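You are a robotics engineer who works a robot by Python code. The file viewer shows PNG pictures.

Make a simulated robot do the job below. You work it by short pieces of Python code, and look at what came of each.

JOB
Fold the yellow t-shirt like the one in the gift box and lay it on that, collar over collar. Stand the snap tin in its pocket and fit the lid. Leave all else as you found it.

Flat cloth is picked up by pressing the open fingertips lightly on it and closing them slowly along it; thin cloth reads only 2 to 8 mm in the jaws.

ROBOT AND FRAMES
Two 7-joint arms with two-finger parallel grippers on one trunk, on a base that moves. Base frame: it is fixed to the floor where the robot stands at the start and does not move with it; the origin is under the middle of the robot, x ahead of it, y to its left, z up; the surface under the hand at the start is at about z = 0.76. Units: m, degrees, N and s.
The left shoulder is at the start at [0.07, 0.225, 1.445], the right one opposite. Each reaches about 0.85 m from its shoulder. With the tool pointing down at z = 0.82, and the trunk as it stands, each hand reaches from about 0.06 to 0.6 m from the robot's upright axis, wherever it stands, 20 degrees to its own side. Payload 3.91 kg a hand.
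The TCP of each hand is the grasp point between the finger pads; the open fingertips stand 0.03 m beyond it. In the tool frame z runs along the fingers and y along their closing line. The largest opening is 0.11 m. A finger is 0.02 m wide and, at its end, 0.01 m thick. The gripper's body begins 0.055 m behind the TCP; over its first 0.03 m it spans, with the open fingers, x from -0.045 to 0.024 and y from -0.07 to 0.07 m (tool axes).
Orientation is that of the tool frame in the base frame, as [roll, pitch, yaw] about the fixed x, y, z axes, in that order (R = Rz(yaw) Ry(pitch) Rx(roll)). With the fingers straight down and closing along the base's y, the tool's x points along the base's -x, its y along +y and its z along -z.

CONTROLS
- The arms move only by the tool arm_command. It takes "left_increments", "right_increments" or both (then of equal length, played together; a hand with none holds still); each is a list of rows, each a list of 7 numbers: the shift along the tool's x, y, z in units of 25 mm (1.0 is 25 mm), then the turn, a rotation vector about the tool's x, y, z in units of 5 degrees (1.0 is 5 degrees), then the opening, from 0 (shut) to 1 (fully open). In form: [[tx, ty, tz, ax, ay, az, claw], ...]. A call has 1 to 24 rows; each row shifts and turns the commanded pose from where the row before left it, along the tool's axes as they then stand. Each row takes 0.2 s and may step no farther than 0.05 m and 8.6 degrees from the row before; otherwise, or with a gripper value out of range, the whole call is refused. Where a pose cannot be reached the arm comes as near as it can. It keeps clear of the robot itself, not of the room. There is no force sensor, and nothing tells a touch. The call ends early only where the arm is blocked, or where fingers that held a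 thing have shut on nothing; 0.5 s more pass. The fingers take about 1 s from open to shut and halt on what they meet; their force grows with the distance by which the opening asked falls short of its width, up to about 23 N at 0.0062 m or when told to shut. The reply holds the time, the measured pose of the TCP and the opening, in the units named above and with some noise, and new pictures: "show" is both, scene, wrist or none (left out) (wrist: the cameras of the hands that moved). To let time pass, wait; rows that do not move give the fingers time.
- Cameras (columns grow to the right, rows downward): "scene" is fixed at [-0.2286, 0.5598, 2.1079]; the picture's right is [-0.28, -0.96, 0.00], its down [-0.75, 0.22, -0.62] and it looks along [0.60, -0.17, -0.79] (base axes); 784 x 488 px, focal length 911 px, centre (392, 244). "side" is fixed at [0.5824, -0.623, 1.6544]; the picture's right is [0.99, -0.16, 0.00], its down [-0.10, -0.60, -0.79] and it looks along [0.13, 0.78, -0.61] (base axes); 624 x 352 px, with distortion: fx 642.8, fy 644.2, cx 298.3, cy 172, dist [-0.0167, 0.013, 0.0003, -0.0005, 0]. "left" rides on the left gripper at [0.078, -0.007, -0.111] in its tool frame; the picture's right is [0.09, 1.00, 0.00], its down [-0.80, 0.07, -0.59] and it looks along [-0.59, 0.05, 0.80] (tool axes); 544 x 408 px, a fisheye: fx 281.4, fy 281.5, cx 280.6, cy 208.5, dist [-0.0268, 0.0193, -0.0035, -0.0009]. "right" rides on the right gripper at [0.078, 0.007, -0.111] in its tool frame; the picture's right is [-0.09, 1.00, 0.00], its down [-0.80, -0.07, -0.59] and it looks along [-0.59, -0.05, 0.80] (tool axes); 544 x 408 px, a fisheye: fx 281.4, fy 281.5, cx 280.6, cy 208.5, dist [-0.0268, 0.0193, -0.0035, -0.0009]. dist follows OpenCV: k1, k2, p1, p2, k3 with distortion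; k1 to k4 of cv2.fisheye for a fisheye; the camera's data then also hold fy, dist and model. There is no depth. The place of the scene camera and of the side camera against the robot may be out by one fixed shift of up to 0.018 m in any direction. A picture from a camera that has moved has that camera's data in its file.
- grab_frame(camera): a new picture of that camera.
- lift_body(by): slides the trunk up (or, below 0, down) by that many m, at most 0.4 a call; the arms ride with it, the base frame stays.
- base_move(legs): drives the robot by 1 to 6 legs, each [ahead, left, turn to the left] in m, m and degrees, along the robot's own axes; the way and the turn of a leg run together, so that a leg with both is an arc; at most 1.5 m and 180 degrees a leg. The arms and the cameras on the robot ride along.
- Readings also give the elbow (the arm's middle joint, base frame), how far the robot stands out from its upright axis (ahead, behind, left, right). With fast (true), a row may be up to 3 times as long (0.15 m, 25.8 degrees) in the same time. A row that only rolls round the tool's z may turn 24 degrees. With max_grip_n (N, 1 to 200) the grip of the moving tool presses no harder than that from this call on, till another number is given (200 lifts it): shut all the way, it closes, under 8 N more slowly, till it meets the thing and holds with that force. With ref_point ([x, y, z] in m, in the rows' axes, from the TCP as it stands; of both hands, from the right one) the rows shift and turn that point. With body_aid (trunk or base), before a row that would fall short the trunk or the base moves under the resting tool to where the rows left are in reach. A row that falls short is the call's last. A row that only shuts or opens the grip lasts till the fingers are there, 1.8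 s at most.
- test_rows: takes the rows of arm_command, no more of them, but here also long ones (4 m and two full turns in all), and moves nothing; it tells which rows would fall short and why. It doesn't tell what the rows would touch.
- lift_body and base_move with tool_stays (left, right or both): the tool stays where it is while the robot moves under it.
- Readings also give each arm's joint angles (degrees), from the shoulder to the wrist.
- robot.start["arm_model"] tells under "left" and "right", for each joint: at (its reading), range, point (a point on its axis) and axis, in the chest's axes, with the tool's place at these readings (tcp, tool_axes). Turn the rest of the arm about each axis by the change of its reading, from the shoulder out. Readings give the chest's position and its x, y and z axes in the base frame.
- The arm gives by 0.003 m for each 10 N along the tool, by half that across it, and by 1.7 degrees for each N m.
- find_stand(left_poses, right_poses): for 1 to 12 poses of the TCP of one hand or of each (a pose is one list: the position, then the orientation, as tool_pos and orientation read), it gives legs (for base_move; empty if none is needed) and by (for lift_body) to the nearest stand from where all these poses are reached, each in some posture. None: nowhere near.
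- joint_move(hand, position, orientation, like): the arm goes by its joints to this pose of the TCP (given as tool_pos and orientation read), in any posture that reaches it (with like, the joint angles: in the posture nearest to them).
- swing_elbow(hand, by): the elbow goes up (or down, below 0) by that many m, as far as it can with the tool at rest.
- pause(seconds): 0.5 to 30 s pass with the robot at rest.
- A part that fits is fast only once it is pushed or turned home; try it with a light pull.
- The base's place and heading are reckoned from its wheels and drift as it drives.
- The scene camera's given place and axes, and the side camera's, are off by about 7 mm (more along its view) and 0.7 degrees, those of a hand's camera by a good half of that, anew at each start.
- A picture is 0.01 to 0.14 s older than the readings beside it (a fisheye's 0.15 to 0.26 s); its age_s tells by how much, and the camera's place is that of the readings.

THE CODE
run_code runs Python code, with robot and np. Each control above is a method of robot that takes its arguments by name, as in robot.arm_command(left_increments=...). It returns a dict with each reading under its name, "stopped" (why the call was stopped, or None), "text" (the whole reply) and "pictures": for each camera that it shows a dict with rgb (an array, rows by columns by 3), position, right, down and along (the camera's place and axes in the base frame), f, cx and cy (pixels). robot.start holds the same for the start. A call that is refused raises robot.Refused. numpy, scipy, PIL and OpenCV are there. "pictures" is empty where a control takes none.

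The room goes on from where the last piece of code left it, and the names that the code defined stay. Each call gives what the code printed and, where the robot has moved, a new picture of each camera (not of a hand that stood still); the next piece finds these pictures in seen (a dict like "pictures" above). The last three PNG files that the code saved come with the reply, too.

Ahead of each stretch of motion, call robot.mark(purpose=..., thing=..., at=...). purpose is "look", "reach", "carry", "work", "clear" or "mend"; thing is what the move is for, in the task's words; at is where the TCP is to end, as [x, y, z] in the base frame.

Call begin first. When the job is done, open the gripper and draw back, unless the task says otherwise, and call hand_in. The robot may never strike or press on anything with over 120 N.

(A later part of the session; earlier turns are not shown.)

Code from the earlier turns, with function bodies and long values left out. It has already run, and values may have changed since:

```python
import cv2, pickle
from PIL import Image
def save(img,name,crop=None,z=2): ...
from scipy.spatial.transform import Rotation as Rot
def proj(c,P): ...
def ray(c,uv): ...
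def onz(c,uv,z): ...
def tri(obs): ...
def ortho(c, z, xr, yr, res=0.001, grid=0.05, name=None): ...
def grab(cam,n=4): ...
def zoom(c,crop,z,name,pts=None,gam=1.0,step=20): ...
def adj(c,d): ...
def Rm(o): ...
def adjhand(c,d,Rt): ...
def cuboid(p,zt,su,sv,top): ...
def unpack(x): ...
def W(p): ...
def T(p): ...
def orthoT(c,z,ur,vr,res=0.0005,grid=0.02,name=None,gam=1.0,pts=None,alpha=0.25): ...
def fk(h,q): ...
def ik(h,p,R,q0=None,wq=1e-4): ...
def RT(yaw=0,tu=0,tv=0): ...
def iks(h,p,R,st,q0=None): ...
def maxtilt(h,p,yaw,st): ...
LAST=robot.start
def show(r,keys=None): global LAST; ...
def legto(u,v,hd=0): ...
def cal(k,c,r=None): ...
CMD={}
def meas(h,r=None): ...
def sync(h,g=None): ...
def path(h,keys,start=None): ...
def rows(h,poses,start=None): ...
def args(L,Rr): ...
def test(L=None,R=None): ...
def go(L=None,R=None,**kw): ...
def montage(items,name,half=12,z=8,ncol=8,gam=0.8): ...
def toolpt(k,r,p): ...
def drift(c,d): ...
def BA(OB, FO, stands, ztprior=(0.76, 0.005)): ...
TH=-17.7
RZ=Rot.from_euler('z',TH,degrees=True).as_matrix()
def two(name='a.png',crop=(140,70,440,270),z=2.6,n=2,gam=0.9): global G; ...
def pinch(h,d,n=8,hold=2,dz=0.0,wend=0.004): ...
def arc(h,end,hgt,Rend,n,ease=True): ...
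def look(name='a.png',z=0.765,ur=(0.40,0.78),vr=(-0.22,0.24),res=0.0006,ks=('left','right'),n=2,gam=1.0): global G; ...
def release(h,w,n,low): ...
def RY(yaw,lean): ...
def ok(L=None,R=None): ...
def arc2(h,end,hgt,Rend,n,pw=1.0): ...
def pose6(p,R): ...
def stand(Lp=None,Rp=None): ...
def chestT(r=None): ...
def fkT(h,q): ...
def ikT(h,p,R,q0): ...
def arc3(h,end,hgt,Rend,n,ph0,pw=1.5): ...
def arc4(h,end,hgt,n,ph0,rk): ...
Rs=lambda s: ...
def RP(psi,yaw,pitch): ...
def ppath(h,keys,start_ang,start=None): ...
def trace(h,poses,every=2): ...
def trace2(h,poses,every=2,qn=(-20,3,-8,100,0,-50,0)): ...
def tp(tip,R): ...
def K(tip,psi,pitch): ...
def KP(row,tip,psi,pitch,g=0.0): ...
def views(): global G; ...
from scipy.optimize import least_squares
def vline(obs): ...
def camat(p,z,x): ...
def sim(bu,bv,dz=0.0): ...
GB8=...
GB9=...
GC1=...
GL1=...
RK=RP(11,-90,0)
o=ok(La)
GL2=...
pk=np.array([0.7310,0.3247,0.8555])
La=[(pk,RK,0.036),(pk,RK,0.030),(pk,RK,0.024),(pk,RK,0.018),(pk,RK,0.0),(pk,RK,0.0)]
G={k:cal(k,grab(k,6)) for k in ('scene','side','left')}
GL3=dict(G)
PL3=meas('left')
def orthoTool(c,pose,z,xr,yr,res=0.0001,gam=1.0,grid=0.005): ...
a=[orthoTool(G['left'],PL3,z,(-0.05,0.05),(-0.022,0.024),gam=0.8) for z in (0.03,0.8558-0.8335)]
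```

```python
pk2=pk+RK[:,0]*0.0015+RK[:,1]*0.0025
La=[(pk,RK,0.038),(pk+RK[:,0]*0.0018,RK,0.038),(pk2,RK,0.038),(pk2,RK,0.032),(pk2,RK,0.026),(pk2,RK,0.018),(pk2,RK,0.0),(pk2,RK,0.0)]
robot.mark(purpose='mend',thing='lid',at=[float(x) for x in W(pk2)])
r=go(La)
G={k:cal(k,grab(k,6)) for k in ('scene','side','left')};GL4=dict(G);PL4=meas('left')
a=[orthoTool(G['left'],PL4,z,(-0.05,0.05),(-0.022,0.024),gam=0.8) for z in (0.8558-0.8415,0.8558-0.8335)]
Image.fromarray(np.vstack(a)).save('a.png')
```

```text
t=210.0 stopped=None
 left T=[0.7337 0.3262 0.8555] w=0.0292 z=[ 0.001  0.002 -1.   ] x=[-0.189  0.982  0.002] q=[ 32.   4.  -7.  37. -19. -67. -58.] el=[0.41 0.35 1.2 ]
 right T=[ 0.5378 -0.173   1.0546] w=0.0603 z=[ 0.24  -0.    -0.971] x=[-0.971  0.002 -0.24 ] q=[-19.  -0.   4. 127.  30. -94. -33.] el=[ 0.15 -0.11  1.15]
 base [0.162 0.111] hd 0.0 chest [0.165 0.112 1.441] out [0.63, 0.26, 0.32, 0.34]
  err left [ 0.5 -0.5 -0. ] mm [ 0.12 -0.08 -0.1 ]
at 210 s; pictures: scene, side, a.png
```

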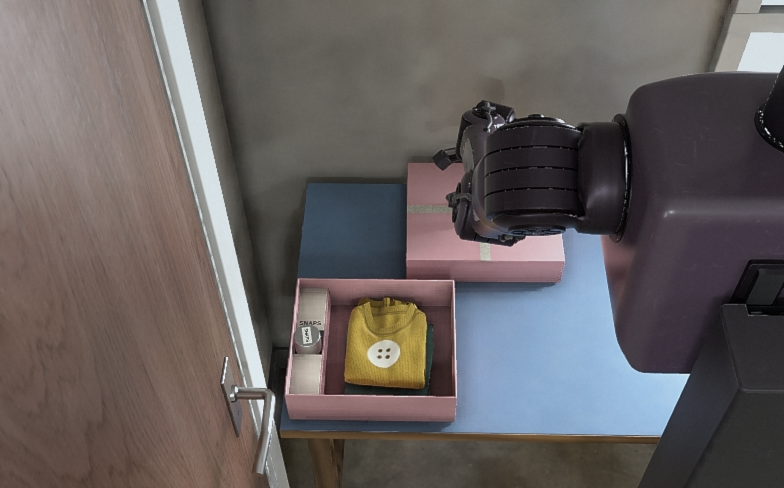

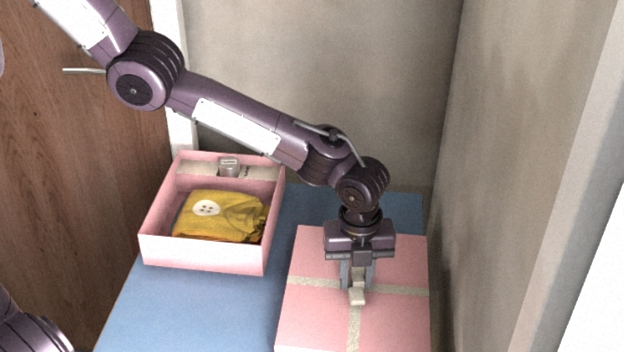

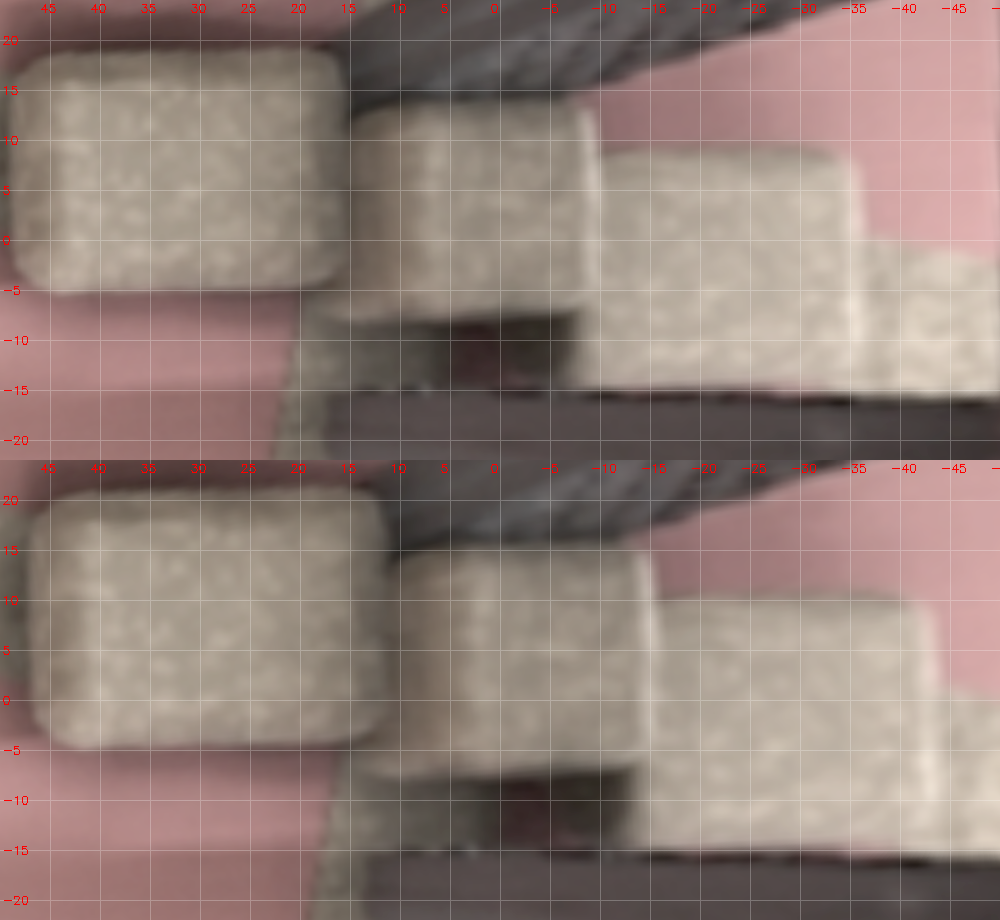

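```python
from scipy.ndimage import map_coordinates,gaussian_filter1d
def edge(c,z,axis,pos,along,half=0.004,sign=0,ch=None):
    """edge near u=pos (axis 0) or v=pos (axis 1); returns list of (along,pos)"""
    out=[];s=np.arange(-half,half,0.0001)
    for a in along:
        prof=0
        for da in np.linspace(-0.003,0.003,7):
            Pt=np.zeros((len(s),3));Pt[:,axis]=pos+s;Pt[:,1-axis]=a+da;Pt[:,2]=z
            uv=proj(c,W(Pt));im=c['rgb'].astype(float)
            if uv[:,1].min()<1 or uv[:,0].min()<1: prof=None;break
            prof=prof+np.stack([map_coordinates(im[...,k],[uv[:,1],uv[:,0]],order=3) for k in range(3)],1)
        if prof is None: continue
        f=prof@np.array(ch if ch is not None else [1,0,0.]);d=gaussian_filter1d(f,4,order=1)*(sign or 1)
        i=np.argmax(d if sign else np.abs(d));out.append((a,pos+s[i]))
    return np.array(out)
def rep(nm,e):
    if len(e)<2: print(nm,e);return
    k=np.polyfit(e[:,0]-e[:,0].mean(),e[:,1],1);print('%-14s at %.3f: %.4f slope %.2f deg  rms %.2f mm n=%d'%(nm,e[:,0].mean(),k[1],np.degrees(k[0]),1000*np.std(e[:,1]-np.polyval(k,e[:,0]-e[:,0].mean())),len(e)))
c=GL4['left'];zl=0.8215
rep('lid near',edge(c,zl,0,0.616,np.arange(0.25,0.385,0.015),0.005,+1,[1,0,-1]))
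rep('lid far',edge(c,zl,0,0.859,np.r_[0.29,0.305,np.arange(0.35,0.46,0.015)],0.005,-1,[1,-0.5,0]))
rep('lid left',edge(c,zl,1,0.468,np.arange(0.815,0.855,0.008),0.005,-1,[1,-0.7,0]))
al=np.r_[np.arange(0.625,0.70,0.012),np.arange(0.80,0.85,0.012)]
rep('ribbon +',edge(c,zl,1,0.335,al,0.004,+1,[1,-1,0]));rep('ribbon -',edge(c,zl,1,0.317,al,0.004,-1,[1,-1,0]))
al=np.r_[np.arange(0.385,0.41,0.008)]
rep('rib2 +',edge(c,zl,0,0.747,al,0.004,+1,[1,-1,0]));rep('rib2 -',edge(c,zl,0,0.729,al,0.004,-1,[1,-1,0]))
print('TCP',PL4[0])
zb=0.8366
rep('C1 far',edge(GC1['left'],zb,0,0.5615,np.r_[np.arange(0.53,0.64,0.015),0.445],0.004,-1))
rep('C1 near',edge(GC1['left'],zb,0,0.330,np.arange(0.49,0.645,0.015),0.004,+1,[1,-0.8,0]))
a=[orthoT(g_['left'],zb,(0.31,0.59),(0.52,0.70),res=0.0003,gam=0.8,grid=0.01) for g_ in (GB8,GB9)]
Image.fromarray(np.hstack(a)).save('a.png')
Image.fromarray(orthoT(GL1['left'],zb,(0.48,0.60),(0.36,0.48),res=0.0002,gam=0.8,grid=0.01)).save('b.png')
Lk=path('left',[(6,(0.728,0.327,0.935),RK,0.0),(9,(0.69,0.352,0.943),RK,0.0),(21,(0.443,0.522,0.943),RK,0.0),(23,(0.443,0.522,0.943),RK,0.0)])
print(ok(Lk));trace('left',Lk,2)
```

```text
lid near       at 0.318: 0.6164 slope -0.01 deg  rms 0.26 mm n=10
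lid far        at 0.382: 0.8588 slope -0.20 deg  rms 0.04 mm n=10
lid left       at 0.839: 0.4683 slope 0.14 deg  rms 0.14 mm n=5
ribbon +       at 0.729: 0.3358 slope 0.10 deg  rms 0.03 mm n=12
ribbon -       at 0.729: 0.3173 slope 0.08 deg  rms 0.07 mm n=12
rib2 +         at 0.397: 0.7466 slope -0.21 deg  rms 0.03 mm n=4
rib2 -         at 0.397: 0.7284 slope -0.21 deg  rms 0.03 mm n=4
TCP [0.7337 0.3262 0.8555]
C1 far         at 0.567: 0.5617 slope 0.13 deg  rms 0.08 mm n=9
C1 near        at 0.565: 0.3309 slope 0.32 deg  rms 0.07 mm n=11
(True, 'every row is in reach')
2 [ 31.   4.  -6.  42. -20. -71. -57.] 0.0 [0.4  0.35 1.19]
4 [ 27.   4.  -2.  53. -23. -79. -55.] 0.0 [0.39 0.35 1.18]
6 [ 25.   3.   0.  59. -25. -84. -55.] 0.0 [0.38 0.35 1.18]
8 [ 20.   3.   4.  67. -28. -87. -55.] 0.0 [0.35 0.35 1.17]
10 [ 14.   2.   8.  76. -31. -90. -57.] 0.0 [0.32 0.35 1.15]
12 [  6.   1.  16.  86. -34. -91. -60.] 0.0 [0.28 0.34 1.14]
14 [ -2.  -3.  25.  95. -39. -92. -65.] 0.0 [0.24 0.33 1.14]
16 [ -7.  -7.  36. 101. -43. -92. -72.] 0.0 [0.21 0.31 1.14]
18 [ -8. -11.  46. 105. -47. -92. -79.] 0.0 [0.2  0.29 1.15]
20 [ -8. -13.  52. 106. -49. -91. -83.] 0.0 [0.2  0.29 1.15]
22 [ -8. -13.  53. 106. -49. -91. -84.] 0.0 [0.2  0.28 1.15]
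23 [ -8. -13.  53. 106. -49. -91. -84.] 0.0 [0.2  0.28 1.15]
at 210 s; pictures: scene, side, a.png, b.png
```

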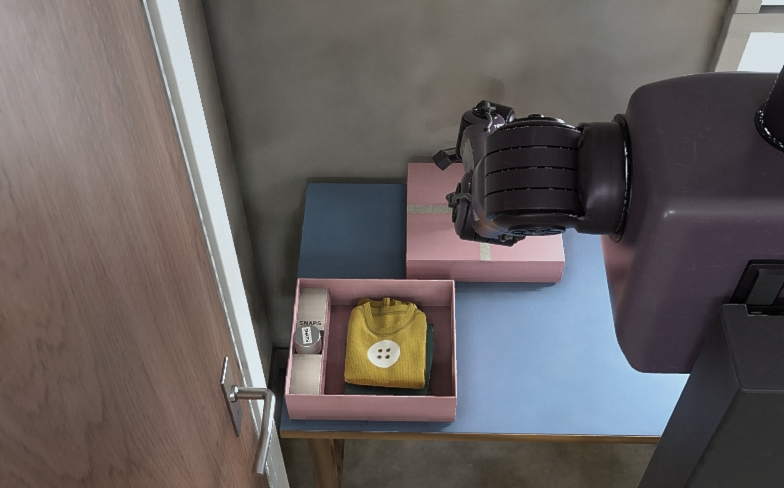

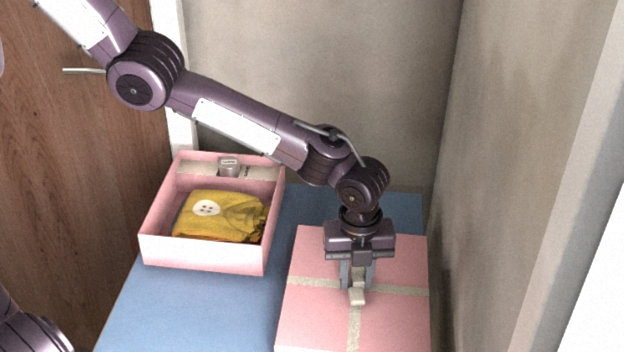

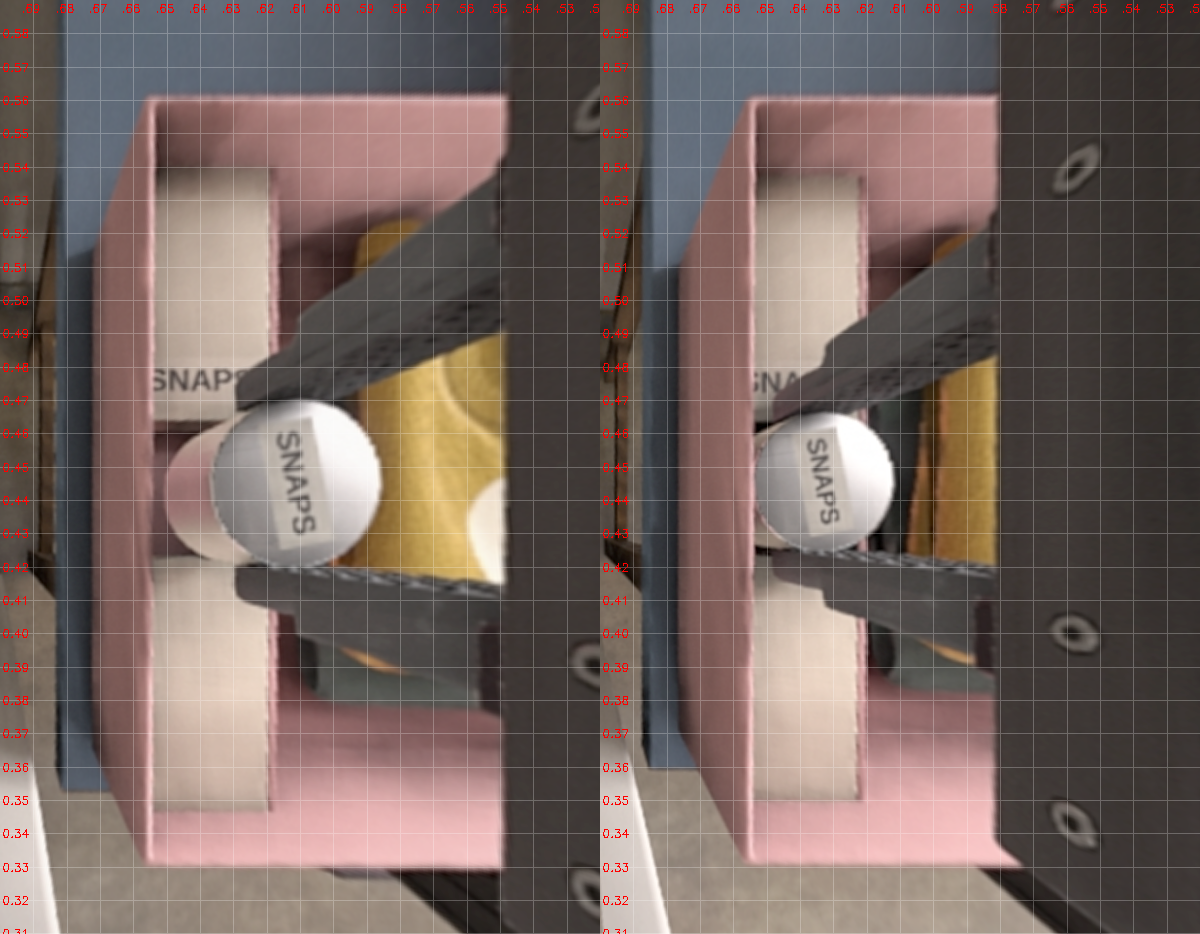

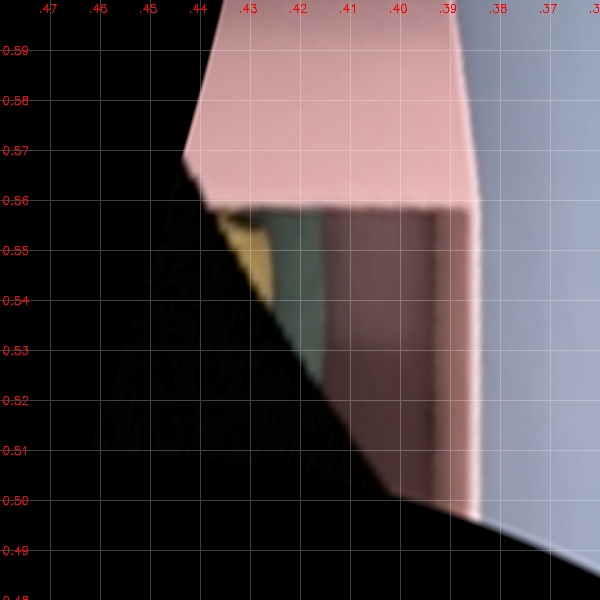

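```python
RL=RP(10.7,-90,0)
Lk=path('left',[(5,(0.728,0.328,0.918),RK,0.0),(9,(0.700,0.348,0.941),RK,0.0),(10,(0.700,0.348,0.941),RK,0.0)])
o=ok(Lk);print(o)
def lidfit(c,pose):
    p,R=pose;D_=R@PL4[1].T;c2=dict(c);Dw=RZ@D_.T@RZ.T
    c2['position']=W(PL4[0])+Dw@(c['position']-W(p))
    for k in('right','down','along'):c2[k]=Dw@np.array(c[k])
    rep('lid near',edge(c2,zl,0,0.616,np.arange(0.25,0.385,0.015),0.005,0,[1,0,-1]))
    rep('lid far',edge(c2,zl,0,0.859,np.r_[0.29,0.305,np.arange(0.35,0.46,0.015)],0.005,0,[1,-0.5,0]))
    rep('lid left',edge(c2,zl,1,0.468,np.arange(0.815,0.855,0.008),0.005,0,[1,-0.7,0]))
    al=np.r_[np.arange(0.625,0.70,0.012),np.arange(0.80,0.85,0.012)]
    rep('ribbon +',edge(c2,zl,1,0.335,al,0.004,+1,[1,-1,0]));rep('ribbon -',edge(c2,zl,1,0.317,al,0.004,-1,[1,-1,0]))
    al=np.r_[np.arange(0.385,0.41,0.008)]
    rep('rib2 +',edge(c2,zl,0,0.747,al,0.004,+1,[1,-1,0]));rep('rib2 -',edge(c2,zl,0,0.729,al,0.004,-1,[1,-1,0]))
if o[0]:
    robot.mark(purpose='carry',thing='lid',at=[float(x) for x in W([0.4421,0.5203,0.941])])
    r=go(Lk)
    G={k:cal(k,grab(k,6)) for k in ('scene','side','left')};GL5=dict(G);PL5=meas('left')
    lidfit(G['left'],PL5)
```

```text
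(True, 'every row is in reach')
t=212.1 stopped=None
 left T=[0.7004 0.3477 0.9412] w=0.0292 z=[ 0.002  0.    -1.   ] x=[-0.187  0.982  0.   ] q=[ 19.   3.   5.  70. -30. -88. -54.] el=[0.35 0.35 1.16]
 right T=[ 0.5378 -0.1729  1.0546] w=0.0603 z=[ 0.24  -0.    -0.971] x=[-0.971  0.002 -0.24 ] q=[-19.  -0.   4. 127.  30. -94. -33.] el=[ 0.15 -0.11  1.15]
 base [0.162 0.111] hd 0.0 chest [0.165 0.112 1.441] out [0.6, 0.26, 0.34, 0.34]
  err left [ 0.4 -0.3  0.2] mm [ 0.02 -0.1  -0.2 ]
lid near       at 0.318: 0.6165 slope -0.14 deg  rms 0.26 mm n=10
lid far        at 0.382: 0.8586 slope -0.17 deg  rms 0.06 mm n=10
lid left       at 0.839: 0.4683 slope 0.64 deg  rms 0.13 mm n=5
ribbon +       at 0.729: 0.3357 slope 0.15 deg  rms 0.03 mm n=12
ribbon -       at 0.729: 0.3173 slope 0.12 deg  rms 0.04 mm n=12
rib2 +         at 0.397: 0.7466 slope -0.07 deg  rms 0.04 mm n=4
rib2 -         at 0.397: 0.7283 slope 0.00 deg  rms 0.00 mm n=4
at 212 s; pictures: scene, left, side
```

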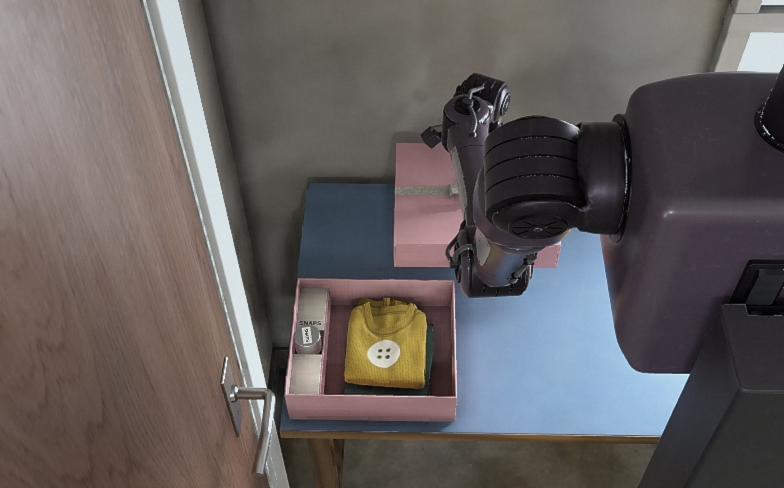

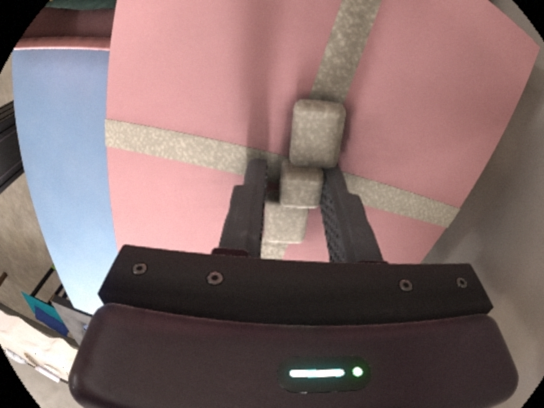

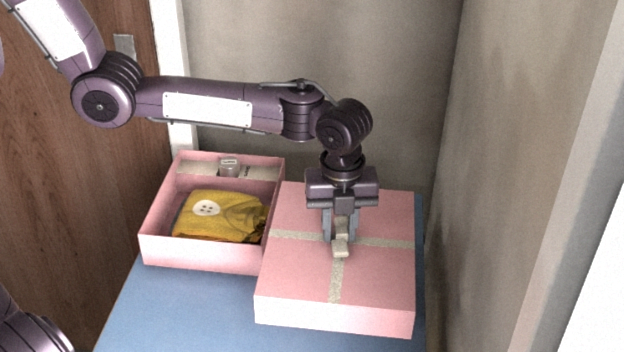

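```python
p,R=meas('left');q0=np.array(LAST['left_joint angles'])
def ik_el(p,R,zel,q):
    def f(x):
        pp,RR,pts=fkT('left',x);return np.r_[(pp-p)*100,Rot.from_matrix(RR@R.T).as_rotvec()*30,(pts[3][2]-zel)*30]
    s=least_squares(f,q);return s.x,np.abs(s.fun).max()
Lk=path('left',[(13,(0.4421,0.5203,0.941),RL,0.0),(15,(0.4421,0.5203,0.941),RL,0.0)])
Ld=path('left',[(8,(0.4421,0.5203,0.873),RL,0.0)],start=Lk[-1])
for zel in (1.19,1.21,1.23):
    q,e=ik_el(p,R,zel,np.array([22,30,-15,70,-70,-55,-5.]));print('zel',zel,np.round(q),round(e,3),np.round(fkT('left',q)[2][3],3))
    for i,(pp,RR,g) in enumerate(Lk+Ld):
        q,e=ikT('left',pp,RR,q)
        if i%4==2:print('   ',i+1,np.round(q),round(e,4),np.round(fkT('left',q)[2][3],2))
```

```text
zel 1.19 [ 28.  11.  -3.  58. -67. -78. -15.] 0.0 [0.386 0.393 1.19 ]
    3 [ 21.  11.   4.  65. -76. -80. -11.] 0.0 [0.36 0.4  1.17]
    7 [  4.  -2.  35.  88. -82. -94. -32.] 0.0 [0.27 0.34 1.14]
    11 [ -1. -10.  57.  99. -82. -94. -54.] 0.0 [0.24 0.3  1.14]
    15 [ -1. -11.  61. 101. -82. -94. -59.] 0.0 [0.23 0.3  1.14]
    19 [-13.  -0.  45.  96. -70. -80. -54.] 0.0 [0.18 0.35 1.15]
    23 [-18.   6.  36.  91. -58. -71. -56.] 0.0 [0.16 0.38 1.15]
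zel 1.21 [ 33.  17. -16.  54. -75. -66.  -1.] 0.0 [0.405 0.419 1.21 ]
    3 [ 26.  21. -12.  63. -82. -66.   4.] 0.0 [0.37 0.44 1.2 ]
    7 [  4.  -2.  35.  88. -82. -94. -32.] 0.0 [0.27 0.34 1.14]
    11 [ -1. -10.  57.  99. -82. -94. -54.] 0.0 [0.24 0.3  1.14]
    15 [ -1. -11.  61. 101. -82. -94. -59.] 0.0 [0.23 0.3  1.14]
    19 [-13.  -0.  45.  96. -70. -80. -54.] 0.0 [0.18 0.35 1.15]
    23 [-18.   6.  36.  91. -58. -71. -56.] 0.0 [0.16 0.38 1.15]
zel 1.23 [ 38.  22. -30.  53. -76. -54.   8.] 0.0 [0.419 0.439 1.23 ]
    3 [ 31.  27. -28.  63. -81. -53.  13.] 0.0 [0.39 0.47 1.22]
    7 [ 10.  47. -23.  89. -80. -42.  19.] 0.0 [0.29 0.55 1.24]
    11 [-20.  65. -10. 103. -64. -29.  15.] 0.0 [0.21 0.61 1.31]
    15 [-27.  68.  -6. 104. -60. -27.  14.] 0.0 [0.2  0.61 1.33]
    19 [-22.  63. -11.  98. -57. -29.   8.] 0.0 [0.2  0.6  1.31]
    23 [-19.  59. -16.  92. -54. -31.   2.] 0.0 [0.2  0.59 1.28]
at 212 s; pictures: none, as the robot has not moved
```

```python
Lk=path('left',[(4,(0.712,0.415,0.9405),RL,0.0),(10,(0.704,0.5203,0.9405),RL,0.0),(11,(0.704,0.5203,0.9405),RL,0.0)])
o=ok(Lk);print(o);trace('left',Lk,1)
```

```text
(True, 'every row is in reach')
1 [ 20.   3.   5.  68. -30. -87. -55.] 0.0 [0.35 0.35 1.17]
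2 [ 21.   4.   7.  66. -31. -87. -57.] 0.0 [0.36 0.36 1.17]
3 [ 22.   6.   9.  64. -31. -86. -58.] 0.0 [0.36 0.37 1.17]
4 [ 23.   7.  11.  62. -32. -85. -60.] 0.0 [0.37 0.38 1.18]
5 [ 23.   8.  13.  61. -33. -85. -61.] 0.0 [0.37 0.38 1.18]
6 [ 24.  10.  15.  60. -34. -84. -63.] 0.0 [0.37 0.39 1.18]
7 [ 25.  12.  16.  58. -35. -84. -64.] 0.0 [0.37 0.4  1.18]
8 [ 25.  13.  18.  56. -35. -83. -66.] 0.0 [0.37 0.41 1.19]
9 [ 26.  15.  19.  55. -36. -83. -67.] 0.0 [0.37 0.42 1.19]
10 [ 26.  15.  19.  54. -36. -82. -67.] 0.0 [0.38 0.42 1.19]
11 [ 26.  15.  19.  54. -36. -82. -67.] 0.0 [0.38 0.42 1.19]
at 212 s; pictures: scene, side
```

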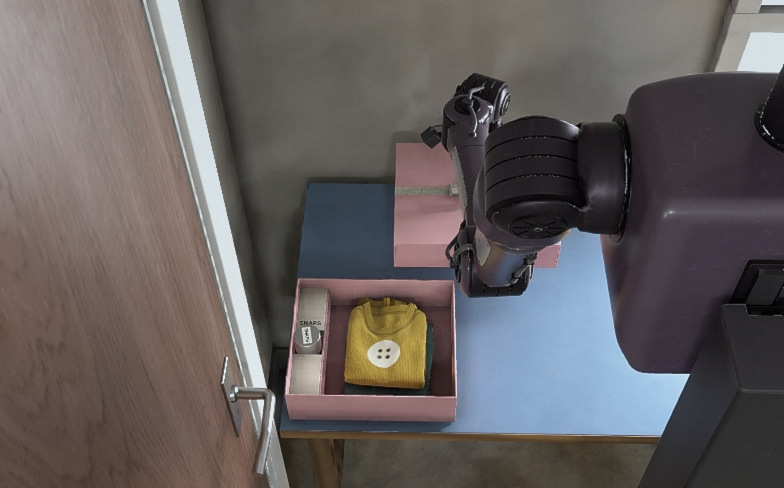

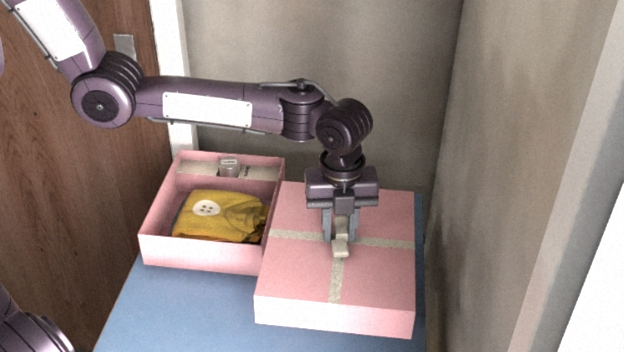

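```python
r=go(Lk)
G={k:cal(k,grab(k,8)) for k in ('scene','side','left')};GL6=dict(G);PL6=meas('left')
lidfit(G['left'],PL6)
def lidcorners(pose):
    p,R=pose;D_=R@PL4[1].T;a=np.radians(0.12);eu=np.array([np.cos(a),np.sin(a),0]);ev=np.array([-np.sin(a),np.cos(a),0]);c_=np.array([0.7377,0.3265,0])
    return {(su,sv,t):p+D_@(c_+su*0.1212*eu+sv*0.1417*ev+[0,0,(0.8215 if t else 0.760)]-PL4[0]) for su in(-1,1) for sv in(-1,1) for t in(0,1)}
LC=lidcorners(PL6)
zoom(G['side'],(120,110,440,300),3.6,'a.png',pts=proj(G['side'],W(np.array(list(LC.values())))),gam=1.3)
zoom(G['scene'],(270,120,500,430),3.2,'b.png',pts=proj(G['scene'],W(np.array(list(LC.values())))))
```

```text
t=215.1 stopped=None
 left T=[0.7037 0.5197 0.94  ] w=0.0292 z=[-0. -0. -1.] x=[-0.187  0.982  0.   ] q=[ 25.  14.  20.  57. -34. -84. -69.] el=[0.37 0.41 1.18]
 right T=[ 0.5379 -0.1721  1.0548] w=0.0603 z=[ 0.24  -0.    -0.971] x=[-0.971  0.002 -0.24 ] q=[-19.   0.   4. 127.  30. -95. -33.] el=[ 0.15 -0.11  1.15]
 base [0.162 0.111] hd 0.0 chest [0.166 0.113 1.44 ] out [0.6, 0.26, 0.51, 0.34]
  err left [-0.3 -0.6 -0.5] mm [-0.   0.   0.1]
lid near       at 0.318: 0.6160 slope -0.38 deg  rms 0.70 mm n=10
lid far        at 0.382: 0.8588 slope -0.19 deg  rms 0.05 mm n=10
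lid left       at 0.839: 0.4686 slope 0.36 deg  rms 0.08 mm n=5
ribbon +       at 0.729: 0.3357 slope 0.19 deg  rms 0.05 mm n=12
ribbon -       at 0.729: 0.3173 slope 0.13 deg  rms 0.06 mm n=12
rib2 +         at 0.397: 0.7465 slope -0.21 deg  rms 0.03 mm n=4
rib2 -         at 0.397: 0.7282 slope 0.00 deg  rms 0.00 mm n=4
at 215 s; pictures: scene, left, side, a.png, b.png
```

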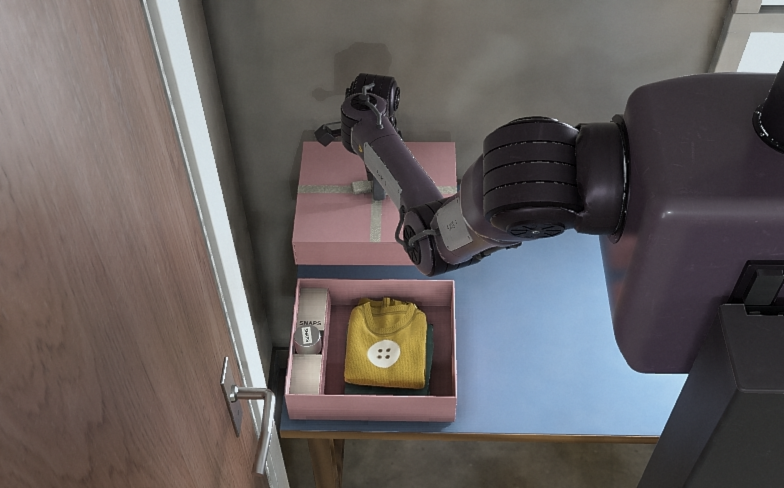

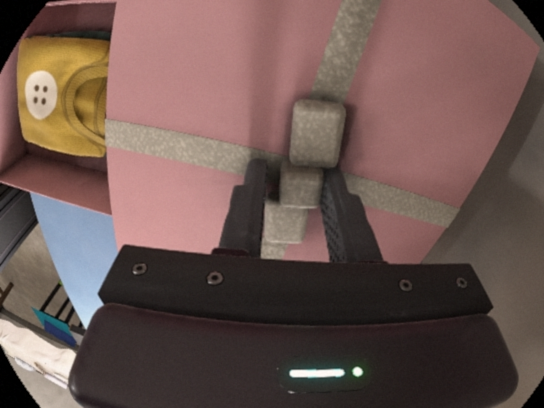

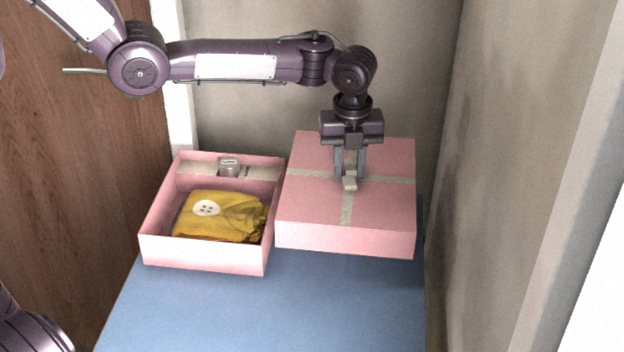

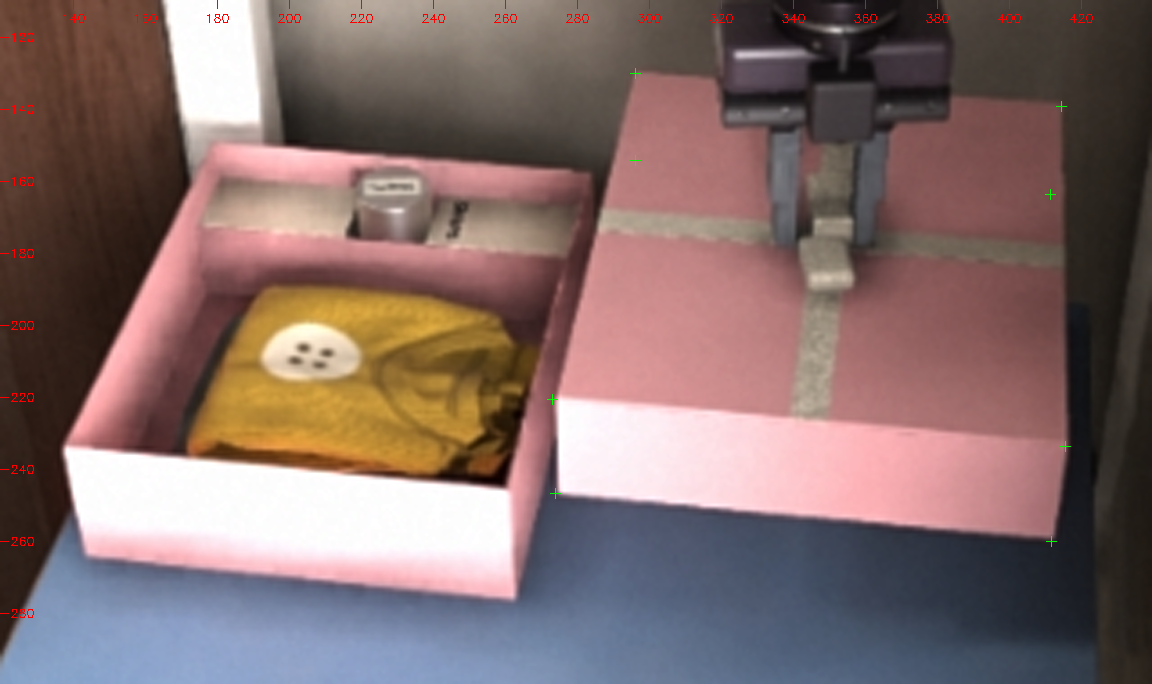

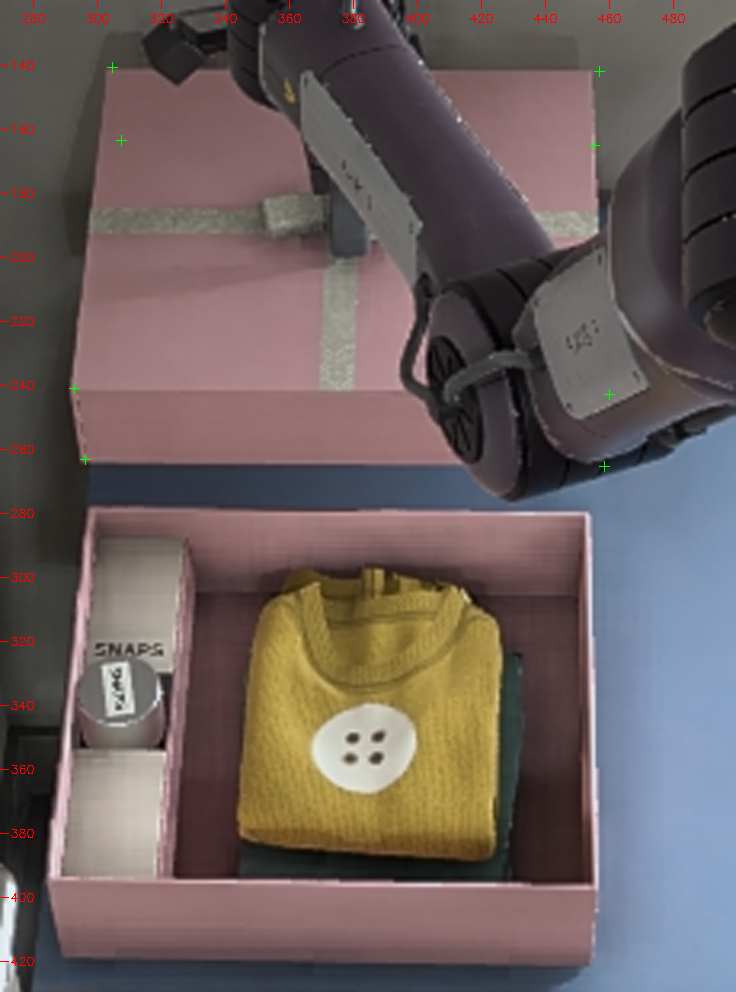

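```python
b=LAST['robot x, y, heading'];bt=T([b[0],b[1],0])
leg=legto(bt[0]-0.2616,bt[1]+0.0004,b[2]-TH);print(leg)
r=robot.base_move(legs=[leg]);show(r);sync('left',0.0);sync('right',0.06)
G={k:cal(k,grab(k,8)) for k in ('scene','side','left')};GL7=dict(G);PL7=meas('left')
lidfit(G['left'],PL7)
LC=lidcorners(PL7)
zoom(G['side'],(110,90,330,300),4.5,'a.png',pts=proj(G['side'],W(np.array(list(LC.values())))),gam=1.5)
zoom(G['scene'],(260,220,490,450),4.2,'b.png',pts=proj(G['scene'],W(np.array(list(LC.values())))))
```

```text
[-0.2616, 0.00040000000000000647, 0.0]
t=217.6 stopped=None
 left T=[0.443  0.5194 0.9407] w=0.0292 z=[ 0.002  0.    -1.   ] x=[-0.187  0.982  0.   ] q=[ 25.  14.  20.  57. -34. -84. -69.] el=[0.11 0.42 1.18]
 right T=[ 0.2762 -0.1722  1.055 ] w=0.0603 z=[ 0.242 -0.    -0.97 ] x=[-0.97   0.002 -0.242] q=[-19.  -0.   4. 127.  30. -95. -33.] el=[-0.11 -0.11  1.15]
 base [-0.099  0.117] hd -0.4 chest [-0.096  0.114  1.44 ] out [0.6, 0.26, 0.51, 0.34]
lid near       at 0.318: 0.6163 slope -0.04 deg  rms 0.29 mm n=10
lid far        at 0.382: 0.8588 slope -0.19 deg  rms 0.04 mm n=10
lid left       at 0.839: 0.4682 slope 0.50 deg  rms 0.02 mm n=5
ribbon +       at 0.729: 0.3357 slope 0.09 deg  rms 0.04 mm n=12
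ribbon -       at 0.729: 0.3172 slope 0.11 deg  rms 0.05 mm n=12
rib2 +         at 0.397: 0.7466 slope -0.21 deg  rms 0.03 mm n=4
rib2 -         at 0.397: 0.7283 slope 0.00 deg  rms 0.05 mm n=4
at 218 s; pictures: scene, right, left, side, a.png, b.png
```

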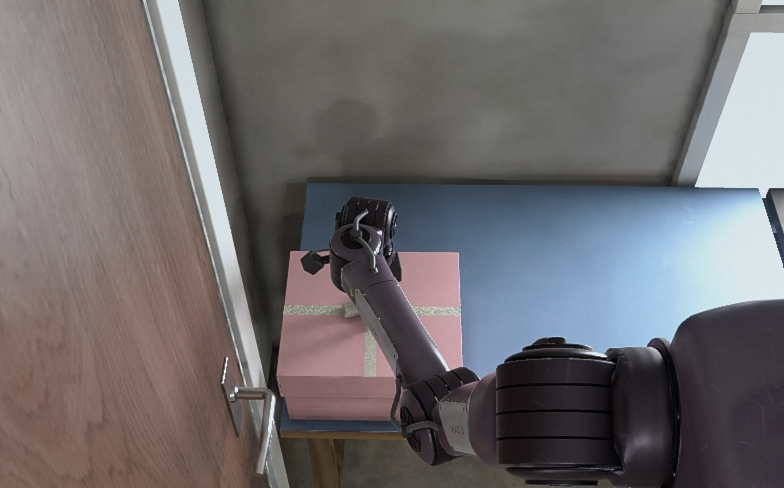

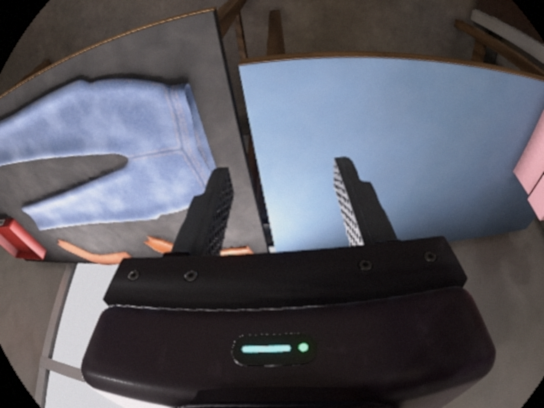

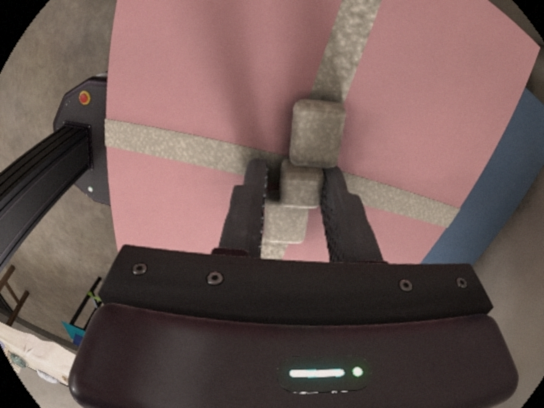

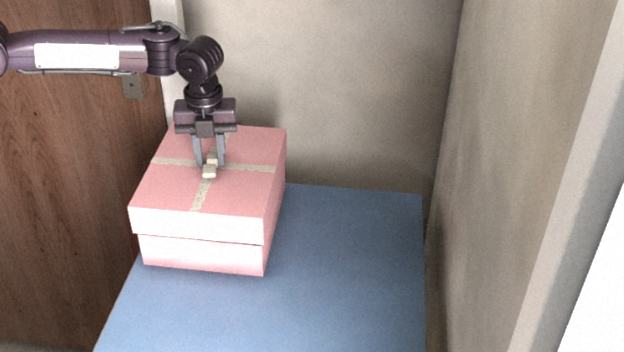

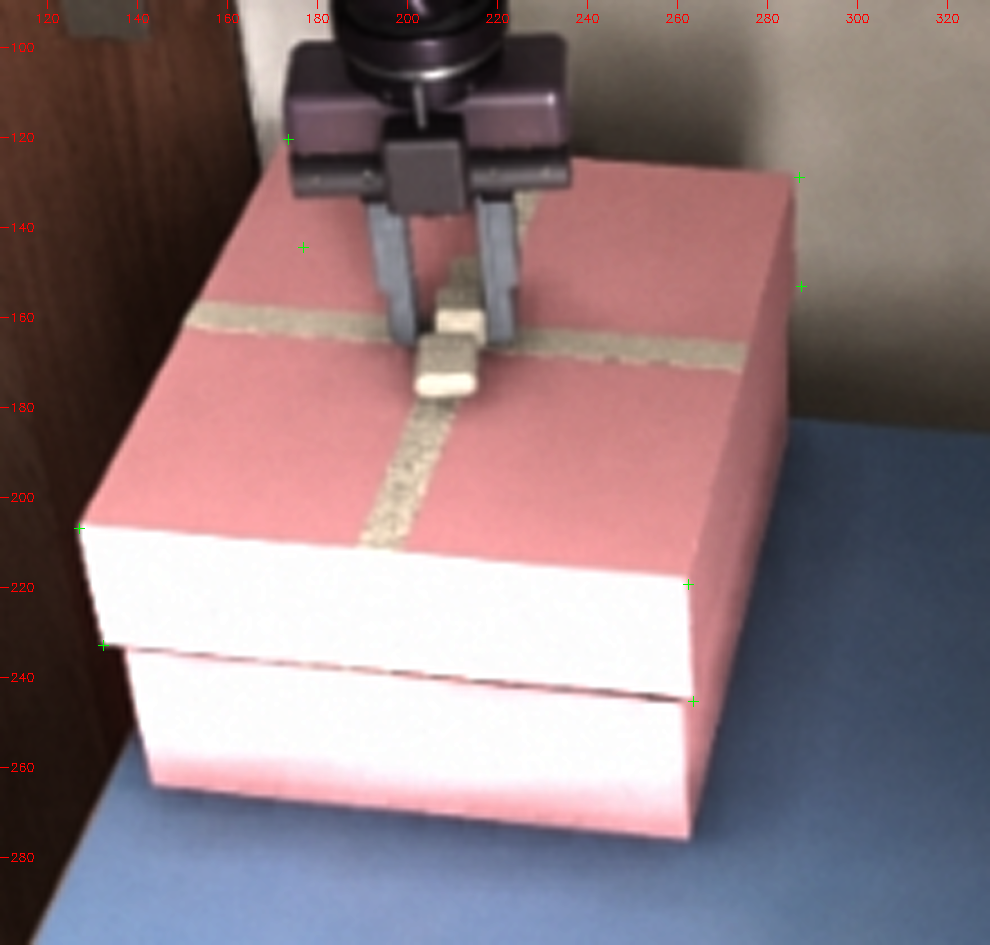

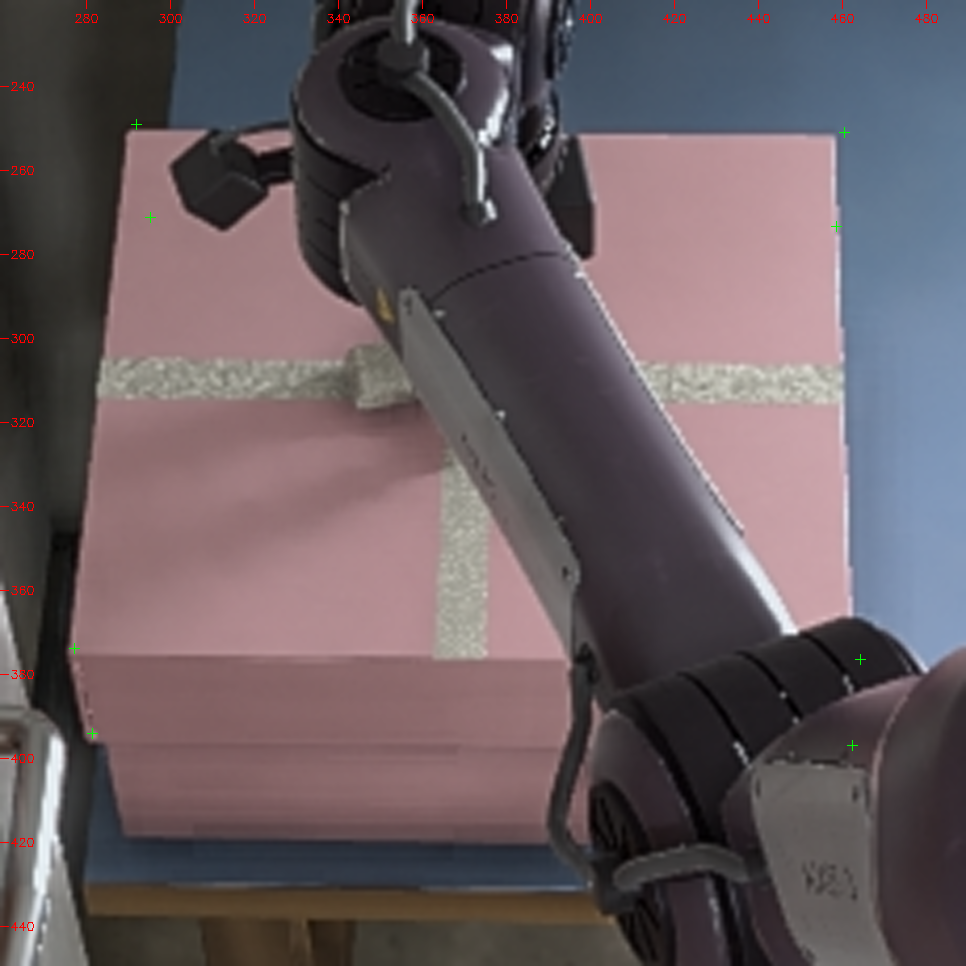

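```python
def cub(x,su,sv,t):
    cu,cv_,yaw,Lu,Lv,zt,zb_=x[:7];rx,ry=(x[7:9] if len(x)>7 else (0,0))
    R=Rot.from_euler('xyz',[rx,ry,yaw],degrees=True).as_matrix()
    return np.array([cu,cv_,zt])+R@np.array([su*Lu/2,sv*Lv/2,0 if t else zb_-zt])
def measure_edges(x,edges,half=3.0):
    obs=[]
    for c,a,b,s0,s1 in edges:
        im=c['rgb'].astype(float);A_,B_=cub(x,*a),cub(x,*b)
        pa,pb=proj(c,W(A_)),proj(c,W(B_));Ln=np.linalg.norm(pb-pa)*(s1-s0);n=max(2,int(Ln/8))
        for k in range(n):
            ss=s0+(s1-s0)*(k+np.linspace(0.1,0.9,7))/n;uv=proj(c,W(A_+ss[:,None]*(B_-A_)))
            t=uv[-1]-uv[0];t/=np.linalg.norm(t);nr=np.array([-t[1],t[0]]);d=np.arange(-half-1,half+1.01,0.05)
            q=uv[:,None,:]+d[None,:,None]*nr
            pr=np.stack([map_coordinates(im[...,j],[q[...,1],q[...,0]],order=3).mean(0) for j in range(3)],1)
            g=np.linalg.norm(gaussian_filter1d(pr,8,axis=0,order=1,mode='nearest'),axis=1)[20:-20];i=np.argmax(g)
            if 0<i<len(g)-1 and g[i]*20>3: obs.append((c,a,b,ss.mean(),uv[3]+d[20+i]*nr,nr))
    return obs
def fitcub(x0,edges,free,half=3.0,verbose=True):
    x=np.array(x0,float)
    for it in range(2):
        obs=measure_edges(x,edges,half if it==0 else 1.5)
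        def f(y):
            xx=x.copy();xx[free]=y
            return [(proj(c,W(cub(xx,*a)*(1-s)+cub(xx,*b)*s))-uv)@nr for c,a,b,s,uv,nr in obs]
        s=least_squares(f,x[free],loss='soft_l1',f_scale=0.3,x_scale='jac');x[free]=s.x
    if verbose:
        res={}
        for o_,r_ in zip(obs,s.fun):res.setdefault((o_[0]['rgb'].shape[1],o_[1],o_[2]),[]).append(r_)
        print('   ',' '.join('%.2f(%d)'%(np.median(v),len(v)) for v in res.values()))
    return x
S6,D6,S7,D7=GL6['scene'],GL6['side'],GL7['scene'],GL7['side']
NL,NR,FL,FR=(-1,1),(-1,-1),(1,1),(1,-1)
E=lambda c,a,ta,b,tb,s0=0.05,s1=0.95:(c,(*a,ta),(*b,tb),s0,s1)
eb=[E(S6,FL,1,FR,1),E(S6,NL,1,FL,1),E(S6,NR,1,FR,1),E(S6,NL,0,NR,0),E(S6,NL,1,NL,0,.15,.85),E(S6,NR,1,NR,0,.15,.85),
    E(D6,NL,1,FL,1),E(D6,NR,1,NL,1),E(D6,NR,1,FR,1),E(D6,NR,0,FR,0),E(D6,NR,1,NR,0,.15,.85),E(D6,FR,1,FR,0,.15,.85)]
xb=fitcub([0.4458,0.522,0,0.2315,0.2716,0.8366,0.758],eb,[0,1,2,3,4,5,6]);print('box',xb)
def lidx(pose):
    LC=lidcorners(pose);c_=np.mean([LC[k] for k in LC if k[2]],0);e=LC[(1,1,1)]-LC[(-1,1,1)]
    return np.array([c_[0],c_[1],np.degrees(np.arctan2(e[1],e[0])),0.2424,0.2834,c_[2],c_[2]-0.0615,0,0])
el6=[E(S6,FL,1,FR,1,0.7,0.97),E(S6,NL,1,FL,1),E(S6,NR,1,FR,1,0.7,0.95),E(S6,NL,1,NR,1,0.05,0.55),E(S6,NL,0,NR,0,0.05,0.65),E(S6,NL,1,NL,0,.15,.85),
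     E(D6,NL,1,FL,1,0.03,0.18),E(D6,NL,1,FL,1,0.8,0.97),E(D6,NR,1,NL,1),E(D6,FR,1,FL,1),E(D6,NR,1,FR,1),E(D6,NR,0,FR,0),E(D6,NR,1,NR,0,.15,.85),E(D6,FR,1,FR,0,.15,.85)]
x6=fitcub(lidx(PL6),el6,[0,1,2,3,4,5,6]);print('lid6',x6,'\n  pred',lidx(PL6))
def el(S,D): return [E(S,FL,1,FR,1,0.68,0.97),E(S,NL,1,FL,1),E(S,NR,1,FR,1,0.15,0.95),E(S,NL,1,NR,1,0.05,0.6),E(S,NL,0,NR,0,0.05,0.6),E(S,NL,1,NL,0,.15,.85),
     E(D,NL,1,FL,1,0.6,0.97),E(D,NR,1,NL,1,0.05,0.92),E(D,FR,1,FL,1),E(D,NR,1,FR,1),E(D,NR,1,NR,0,.15,.85),E(D,FR,1,FR,0,.15,.85),E(D,FL,1,FL,0,.15,.85)]
x7=fitcub(lidx(PL7),el(S7,D7),[0,1,2,3,4,5,6]);print('lid7',x7,'\n  pred',lidx(PL7))
x7b=fitcub(x7,el(S7,D7),[0,1,2,3,4,5,6,7,8]);print('lid7 tilt',x7b)
```

```text
-0.03(17) -0.16(13) 0.35(12) 0.19(18) -0.24(2) 0.22(2) 0.11(11) 0.49(10) -0.10(13) -0.20(13) -1.03(2) 0.27(2)
box [0.4458 0.523  0.0693 0.2306 0.2701 0.8357 0.756 ]
    -0.17(5) 0.00(11) -0.01(3) 0.02(10) 0.09(12) -0.20(2) -0.14(4) 0.07(10) 0.00(10) 0.05(16) -0.06(15) -0.03(2) 0.25(2)
lid6 [0.7083 0.5229 0.2701 0.2424 0.2825 0.9056 0.842  0.     0.    ] 
  pred [0.7077 0.5199 0.02   0.2424 0.2834 0.906  0.8445 0.     0.    ]
    -0.17(6) -0.01(14) 0.01(12) 0.07(12) -0.05(12) -0.12(2) -0.31(5) 0.06(10) -0.15(9) 0.05(15) -0.40(2) 0.10(2) -0.23(2)
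lid7 [0.4451 0.5223 0.2998 0.2428 0.2826 0.907  0.8442 0.     0.    ] 
  pred [0.447  0.5196 0.02   0.2424 0.2834 0.9067 0.8452 0.     0.    ]
    -0.06(6) -0.05(14) 0.01(12) 0.03(12) -0.02(12) -0.14(2) -0.02(5) -0.04(10) -0.07(9) -0.01(15) -0.38(2) 0.06(2) -0.08(2)
lid7 tilt [ 0.4451  0.5224  0.384   0.2427  0.2828  0.9068  0.8444 -0.1235  0.2722]
at 218 s; pictures: none, as the robot has not moved
```

```python
p,R,_=CMD['left'];Rt=RP(np.degrees(np.arctan2(-R[0,0],R[1,0]))-0.25,-90,0);ct=(p[0]+0.0006,p[1]+0.0007)
print(p,ct,np.degrees(np.arctan2(-R[0,0],R[1,0])))
Lk=path('left',[(2,(*ct,0.936),Rt,0.0),(8,(*ct,0.912),Rt,0.0),(9,(*ct,0.912),Rt,0.0)])
o=ok(Lk);print(o);trace('left',Lk,3)
if o[0]:
    robot.mark(purpose='work',thing='lid',at=[float(x) for x in W([*ct,0.873])])
    r=go(Lk)
    G={k:cal(k,grab(k,6)) for k in ('scene','side','left')};GL8=dict(G);PL8=meas('left')
    lidfit(G['left'],PL8)
    x0=x7b.copy();x0[5:7]+=PL8[0][2]-PL7[0][2]
    print(fitcub(x0,el(G['scene'],G['side']),[0,1,2,5,7,8]),x0[5])
    zoom(G['side'],(110,90,330,300),4.5,'a.png',gam=1.5)
```

```text
[0.443  0.5194 0.9407] (np.float64(0.4435660877396856), np.float64(0.5200621714301081)) 10.799999999999997
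(True, 'every row is in reach')
3 [ 26.  15.  18.  53. -33. -81. -70.] 0.0 [0.11 0.42 1.19]
6 [ 27.  16.  16.  50. -31. -78. -70.] 0.0 [0.12 0.42 1.19]
9 [ 27.  16.  16.  49. -31. -77. -70.] 0.0 [0.12 0.42 1.19]
t=219.4 stopped=None
 left T=[0.4443 0.5207 0.9116] w=0.0292 z=[-0. -0. -1.] x=[-0.187  0.982  0.   ] q=[ 26.  16.  16.  50. -32. -78. -70.] el=[0.11 0.42 1.19]
 right T=[ 0.2771 -0.1722  1.0549] w=0.0603 z=[ 0.24  -0.    -0.971] x=[-0.971  0.002 -0.24 ] q=[-19.   0.   4. 127.  30. -95. -33.] el=[-0.11 -0.11  1.15]
 base [-0.099  0.117] hd -0.4 chest [-0.095  0.114  1.44 ] out [0.6, 0.26, 0.51, 0.34]
  err left [ 0.7  0.7 -0.4] mm [-0.    0.    0.25]
lid near       at 0.318: 0.6162 slope 0.03 deg  rms 0.25 mm n=10
lid far        at 0.382: 0.8584 slope -0.23 deg  rms 0.03 mm n=10
lid left       at 0.839: 0.4682 slope 0.14 deg  rms 0.03 mm n=5
ribbon +       at 0.729: 0.3359 slope 0.14 deg  rms 0.05 mm n=12
ribbon -       at 0.729: 0.3175 slope 0.13 deg  rms 0.05 mm n=12
rib2 +         at 0.397: 0.7465 slope -0.21 deg  rms 0.03 mm n=4
rib2 -         at 0.397: 0.7283 slope 0.00 deg  rms 0.00 mm n=4
    -0.06(6) -0.04(13) -0.06(12) 0.03(12) -0.06(12) -0.14(2) -0.04(5) -0.14(10) -0.06(10) 0.01(15) -0.28(2) 0.24(2) -0.11(2)
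[ 0.4472  0.5236  0.3707  0.2427  0.2828  0.8774  0.8153 -0.1889  0.5477] 0.877709032470711
at 219 s; pictures: scene, left, side, a.png
```

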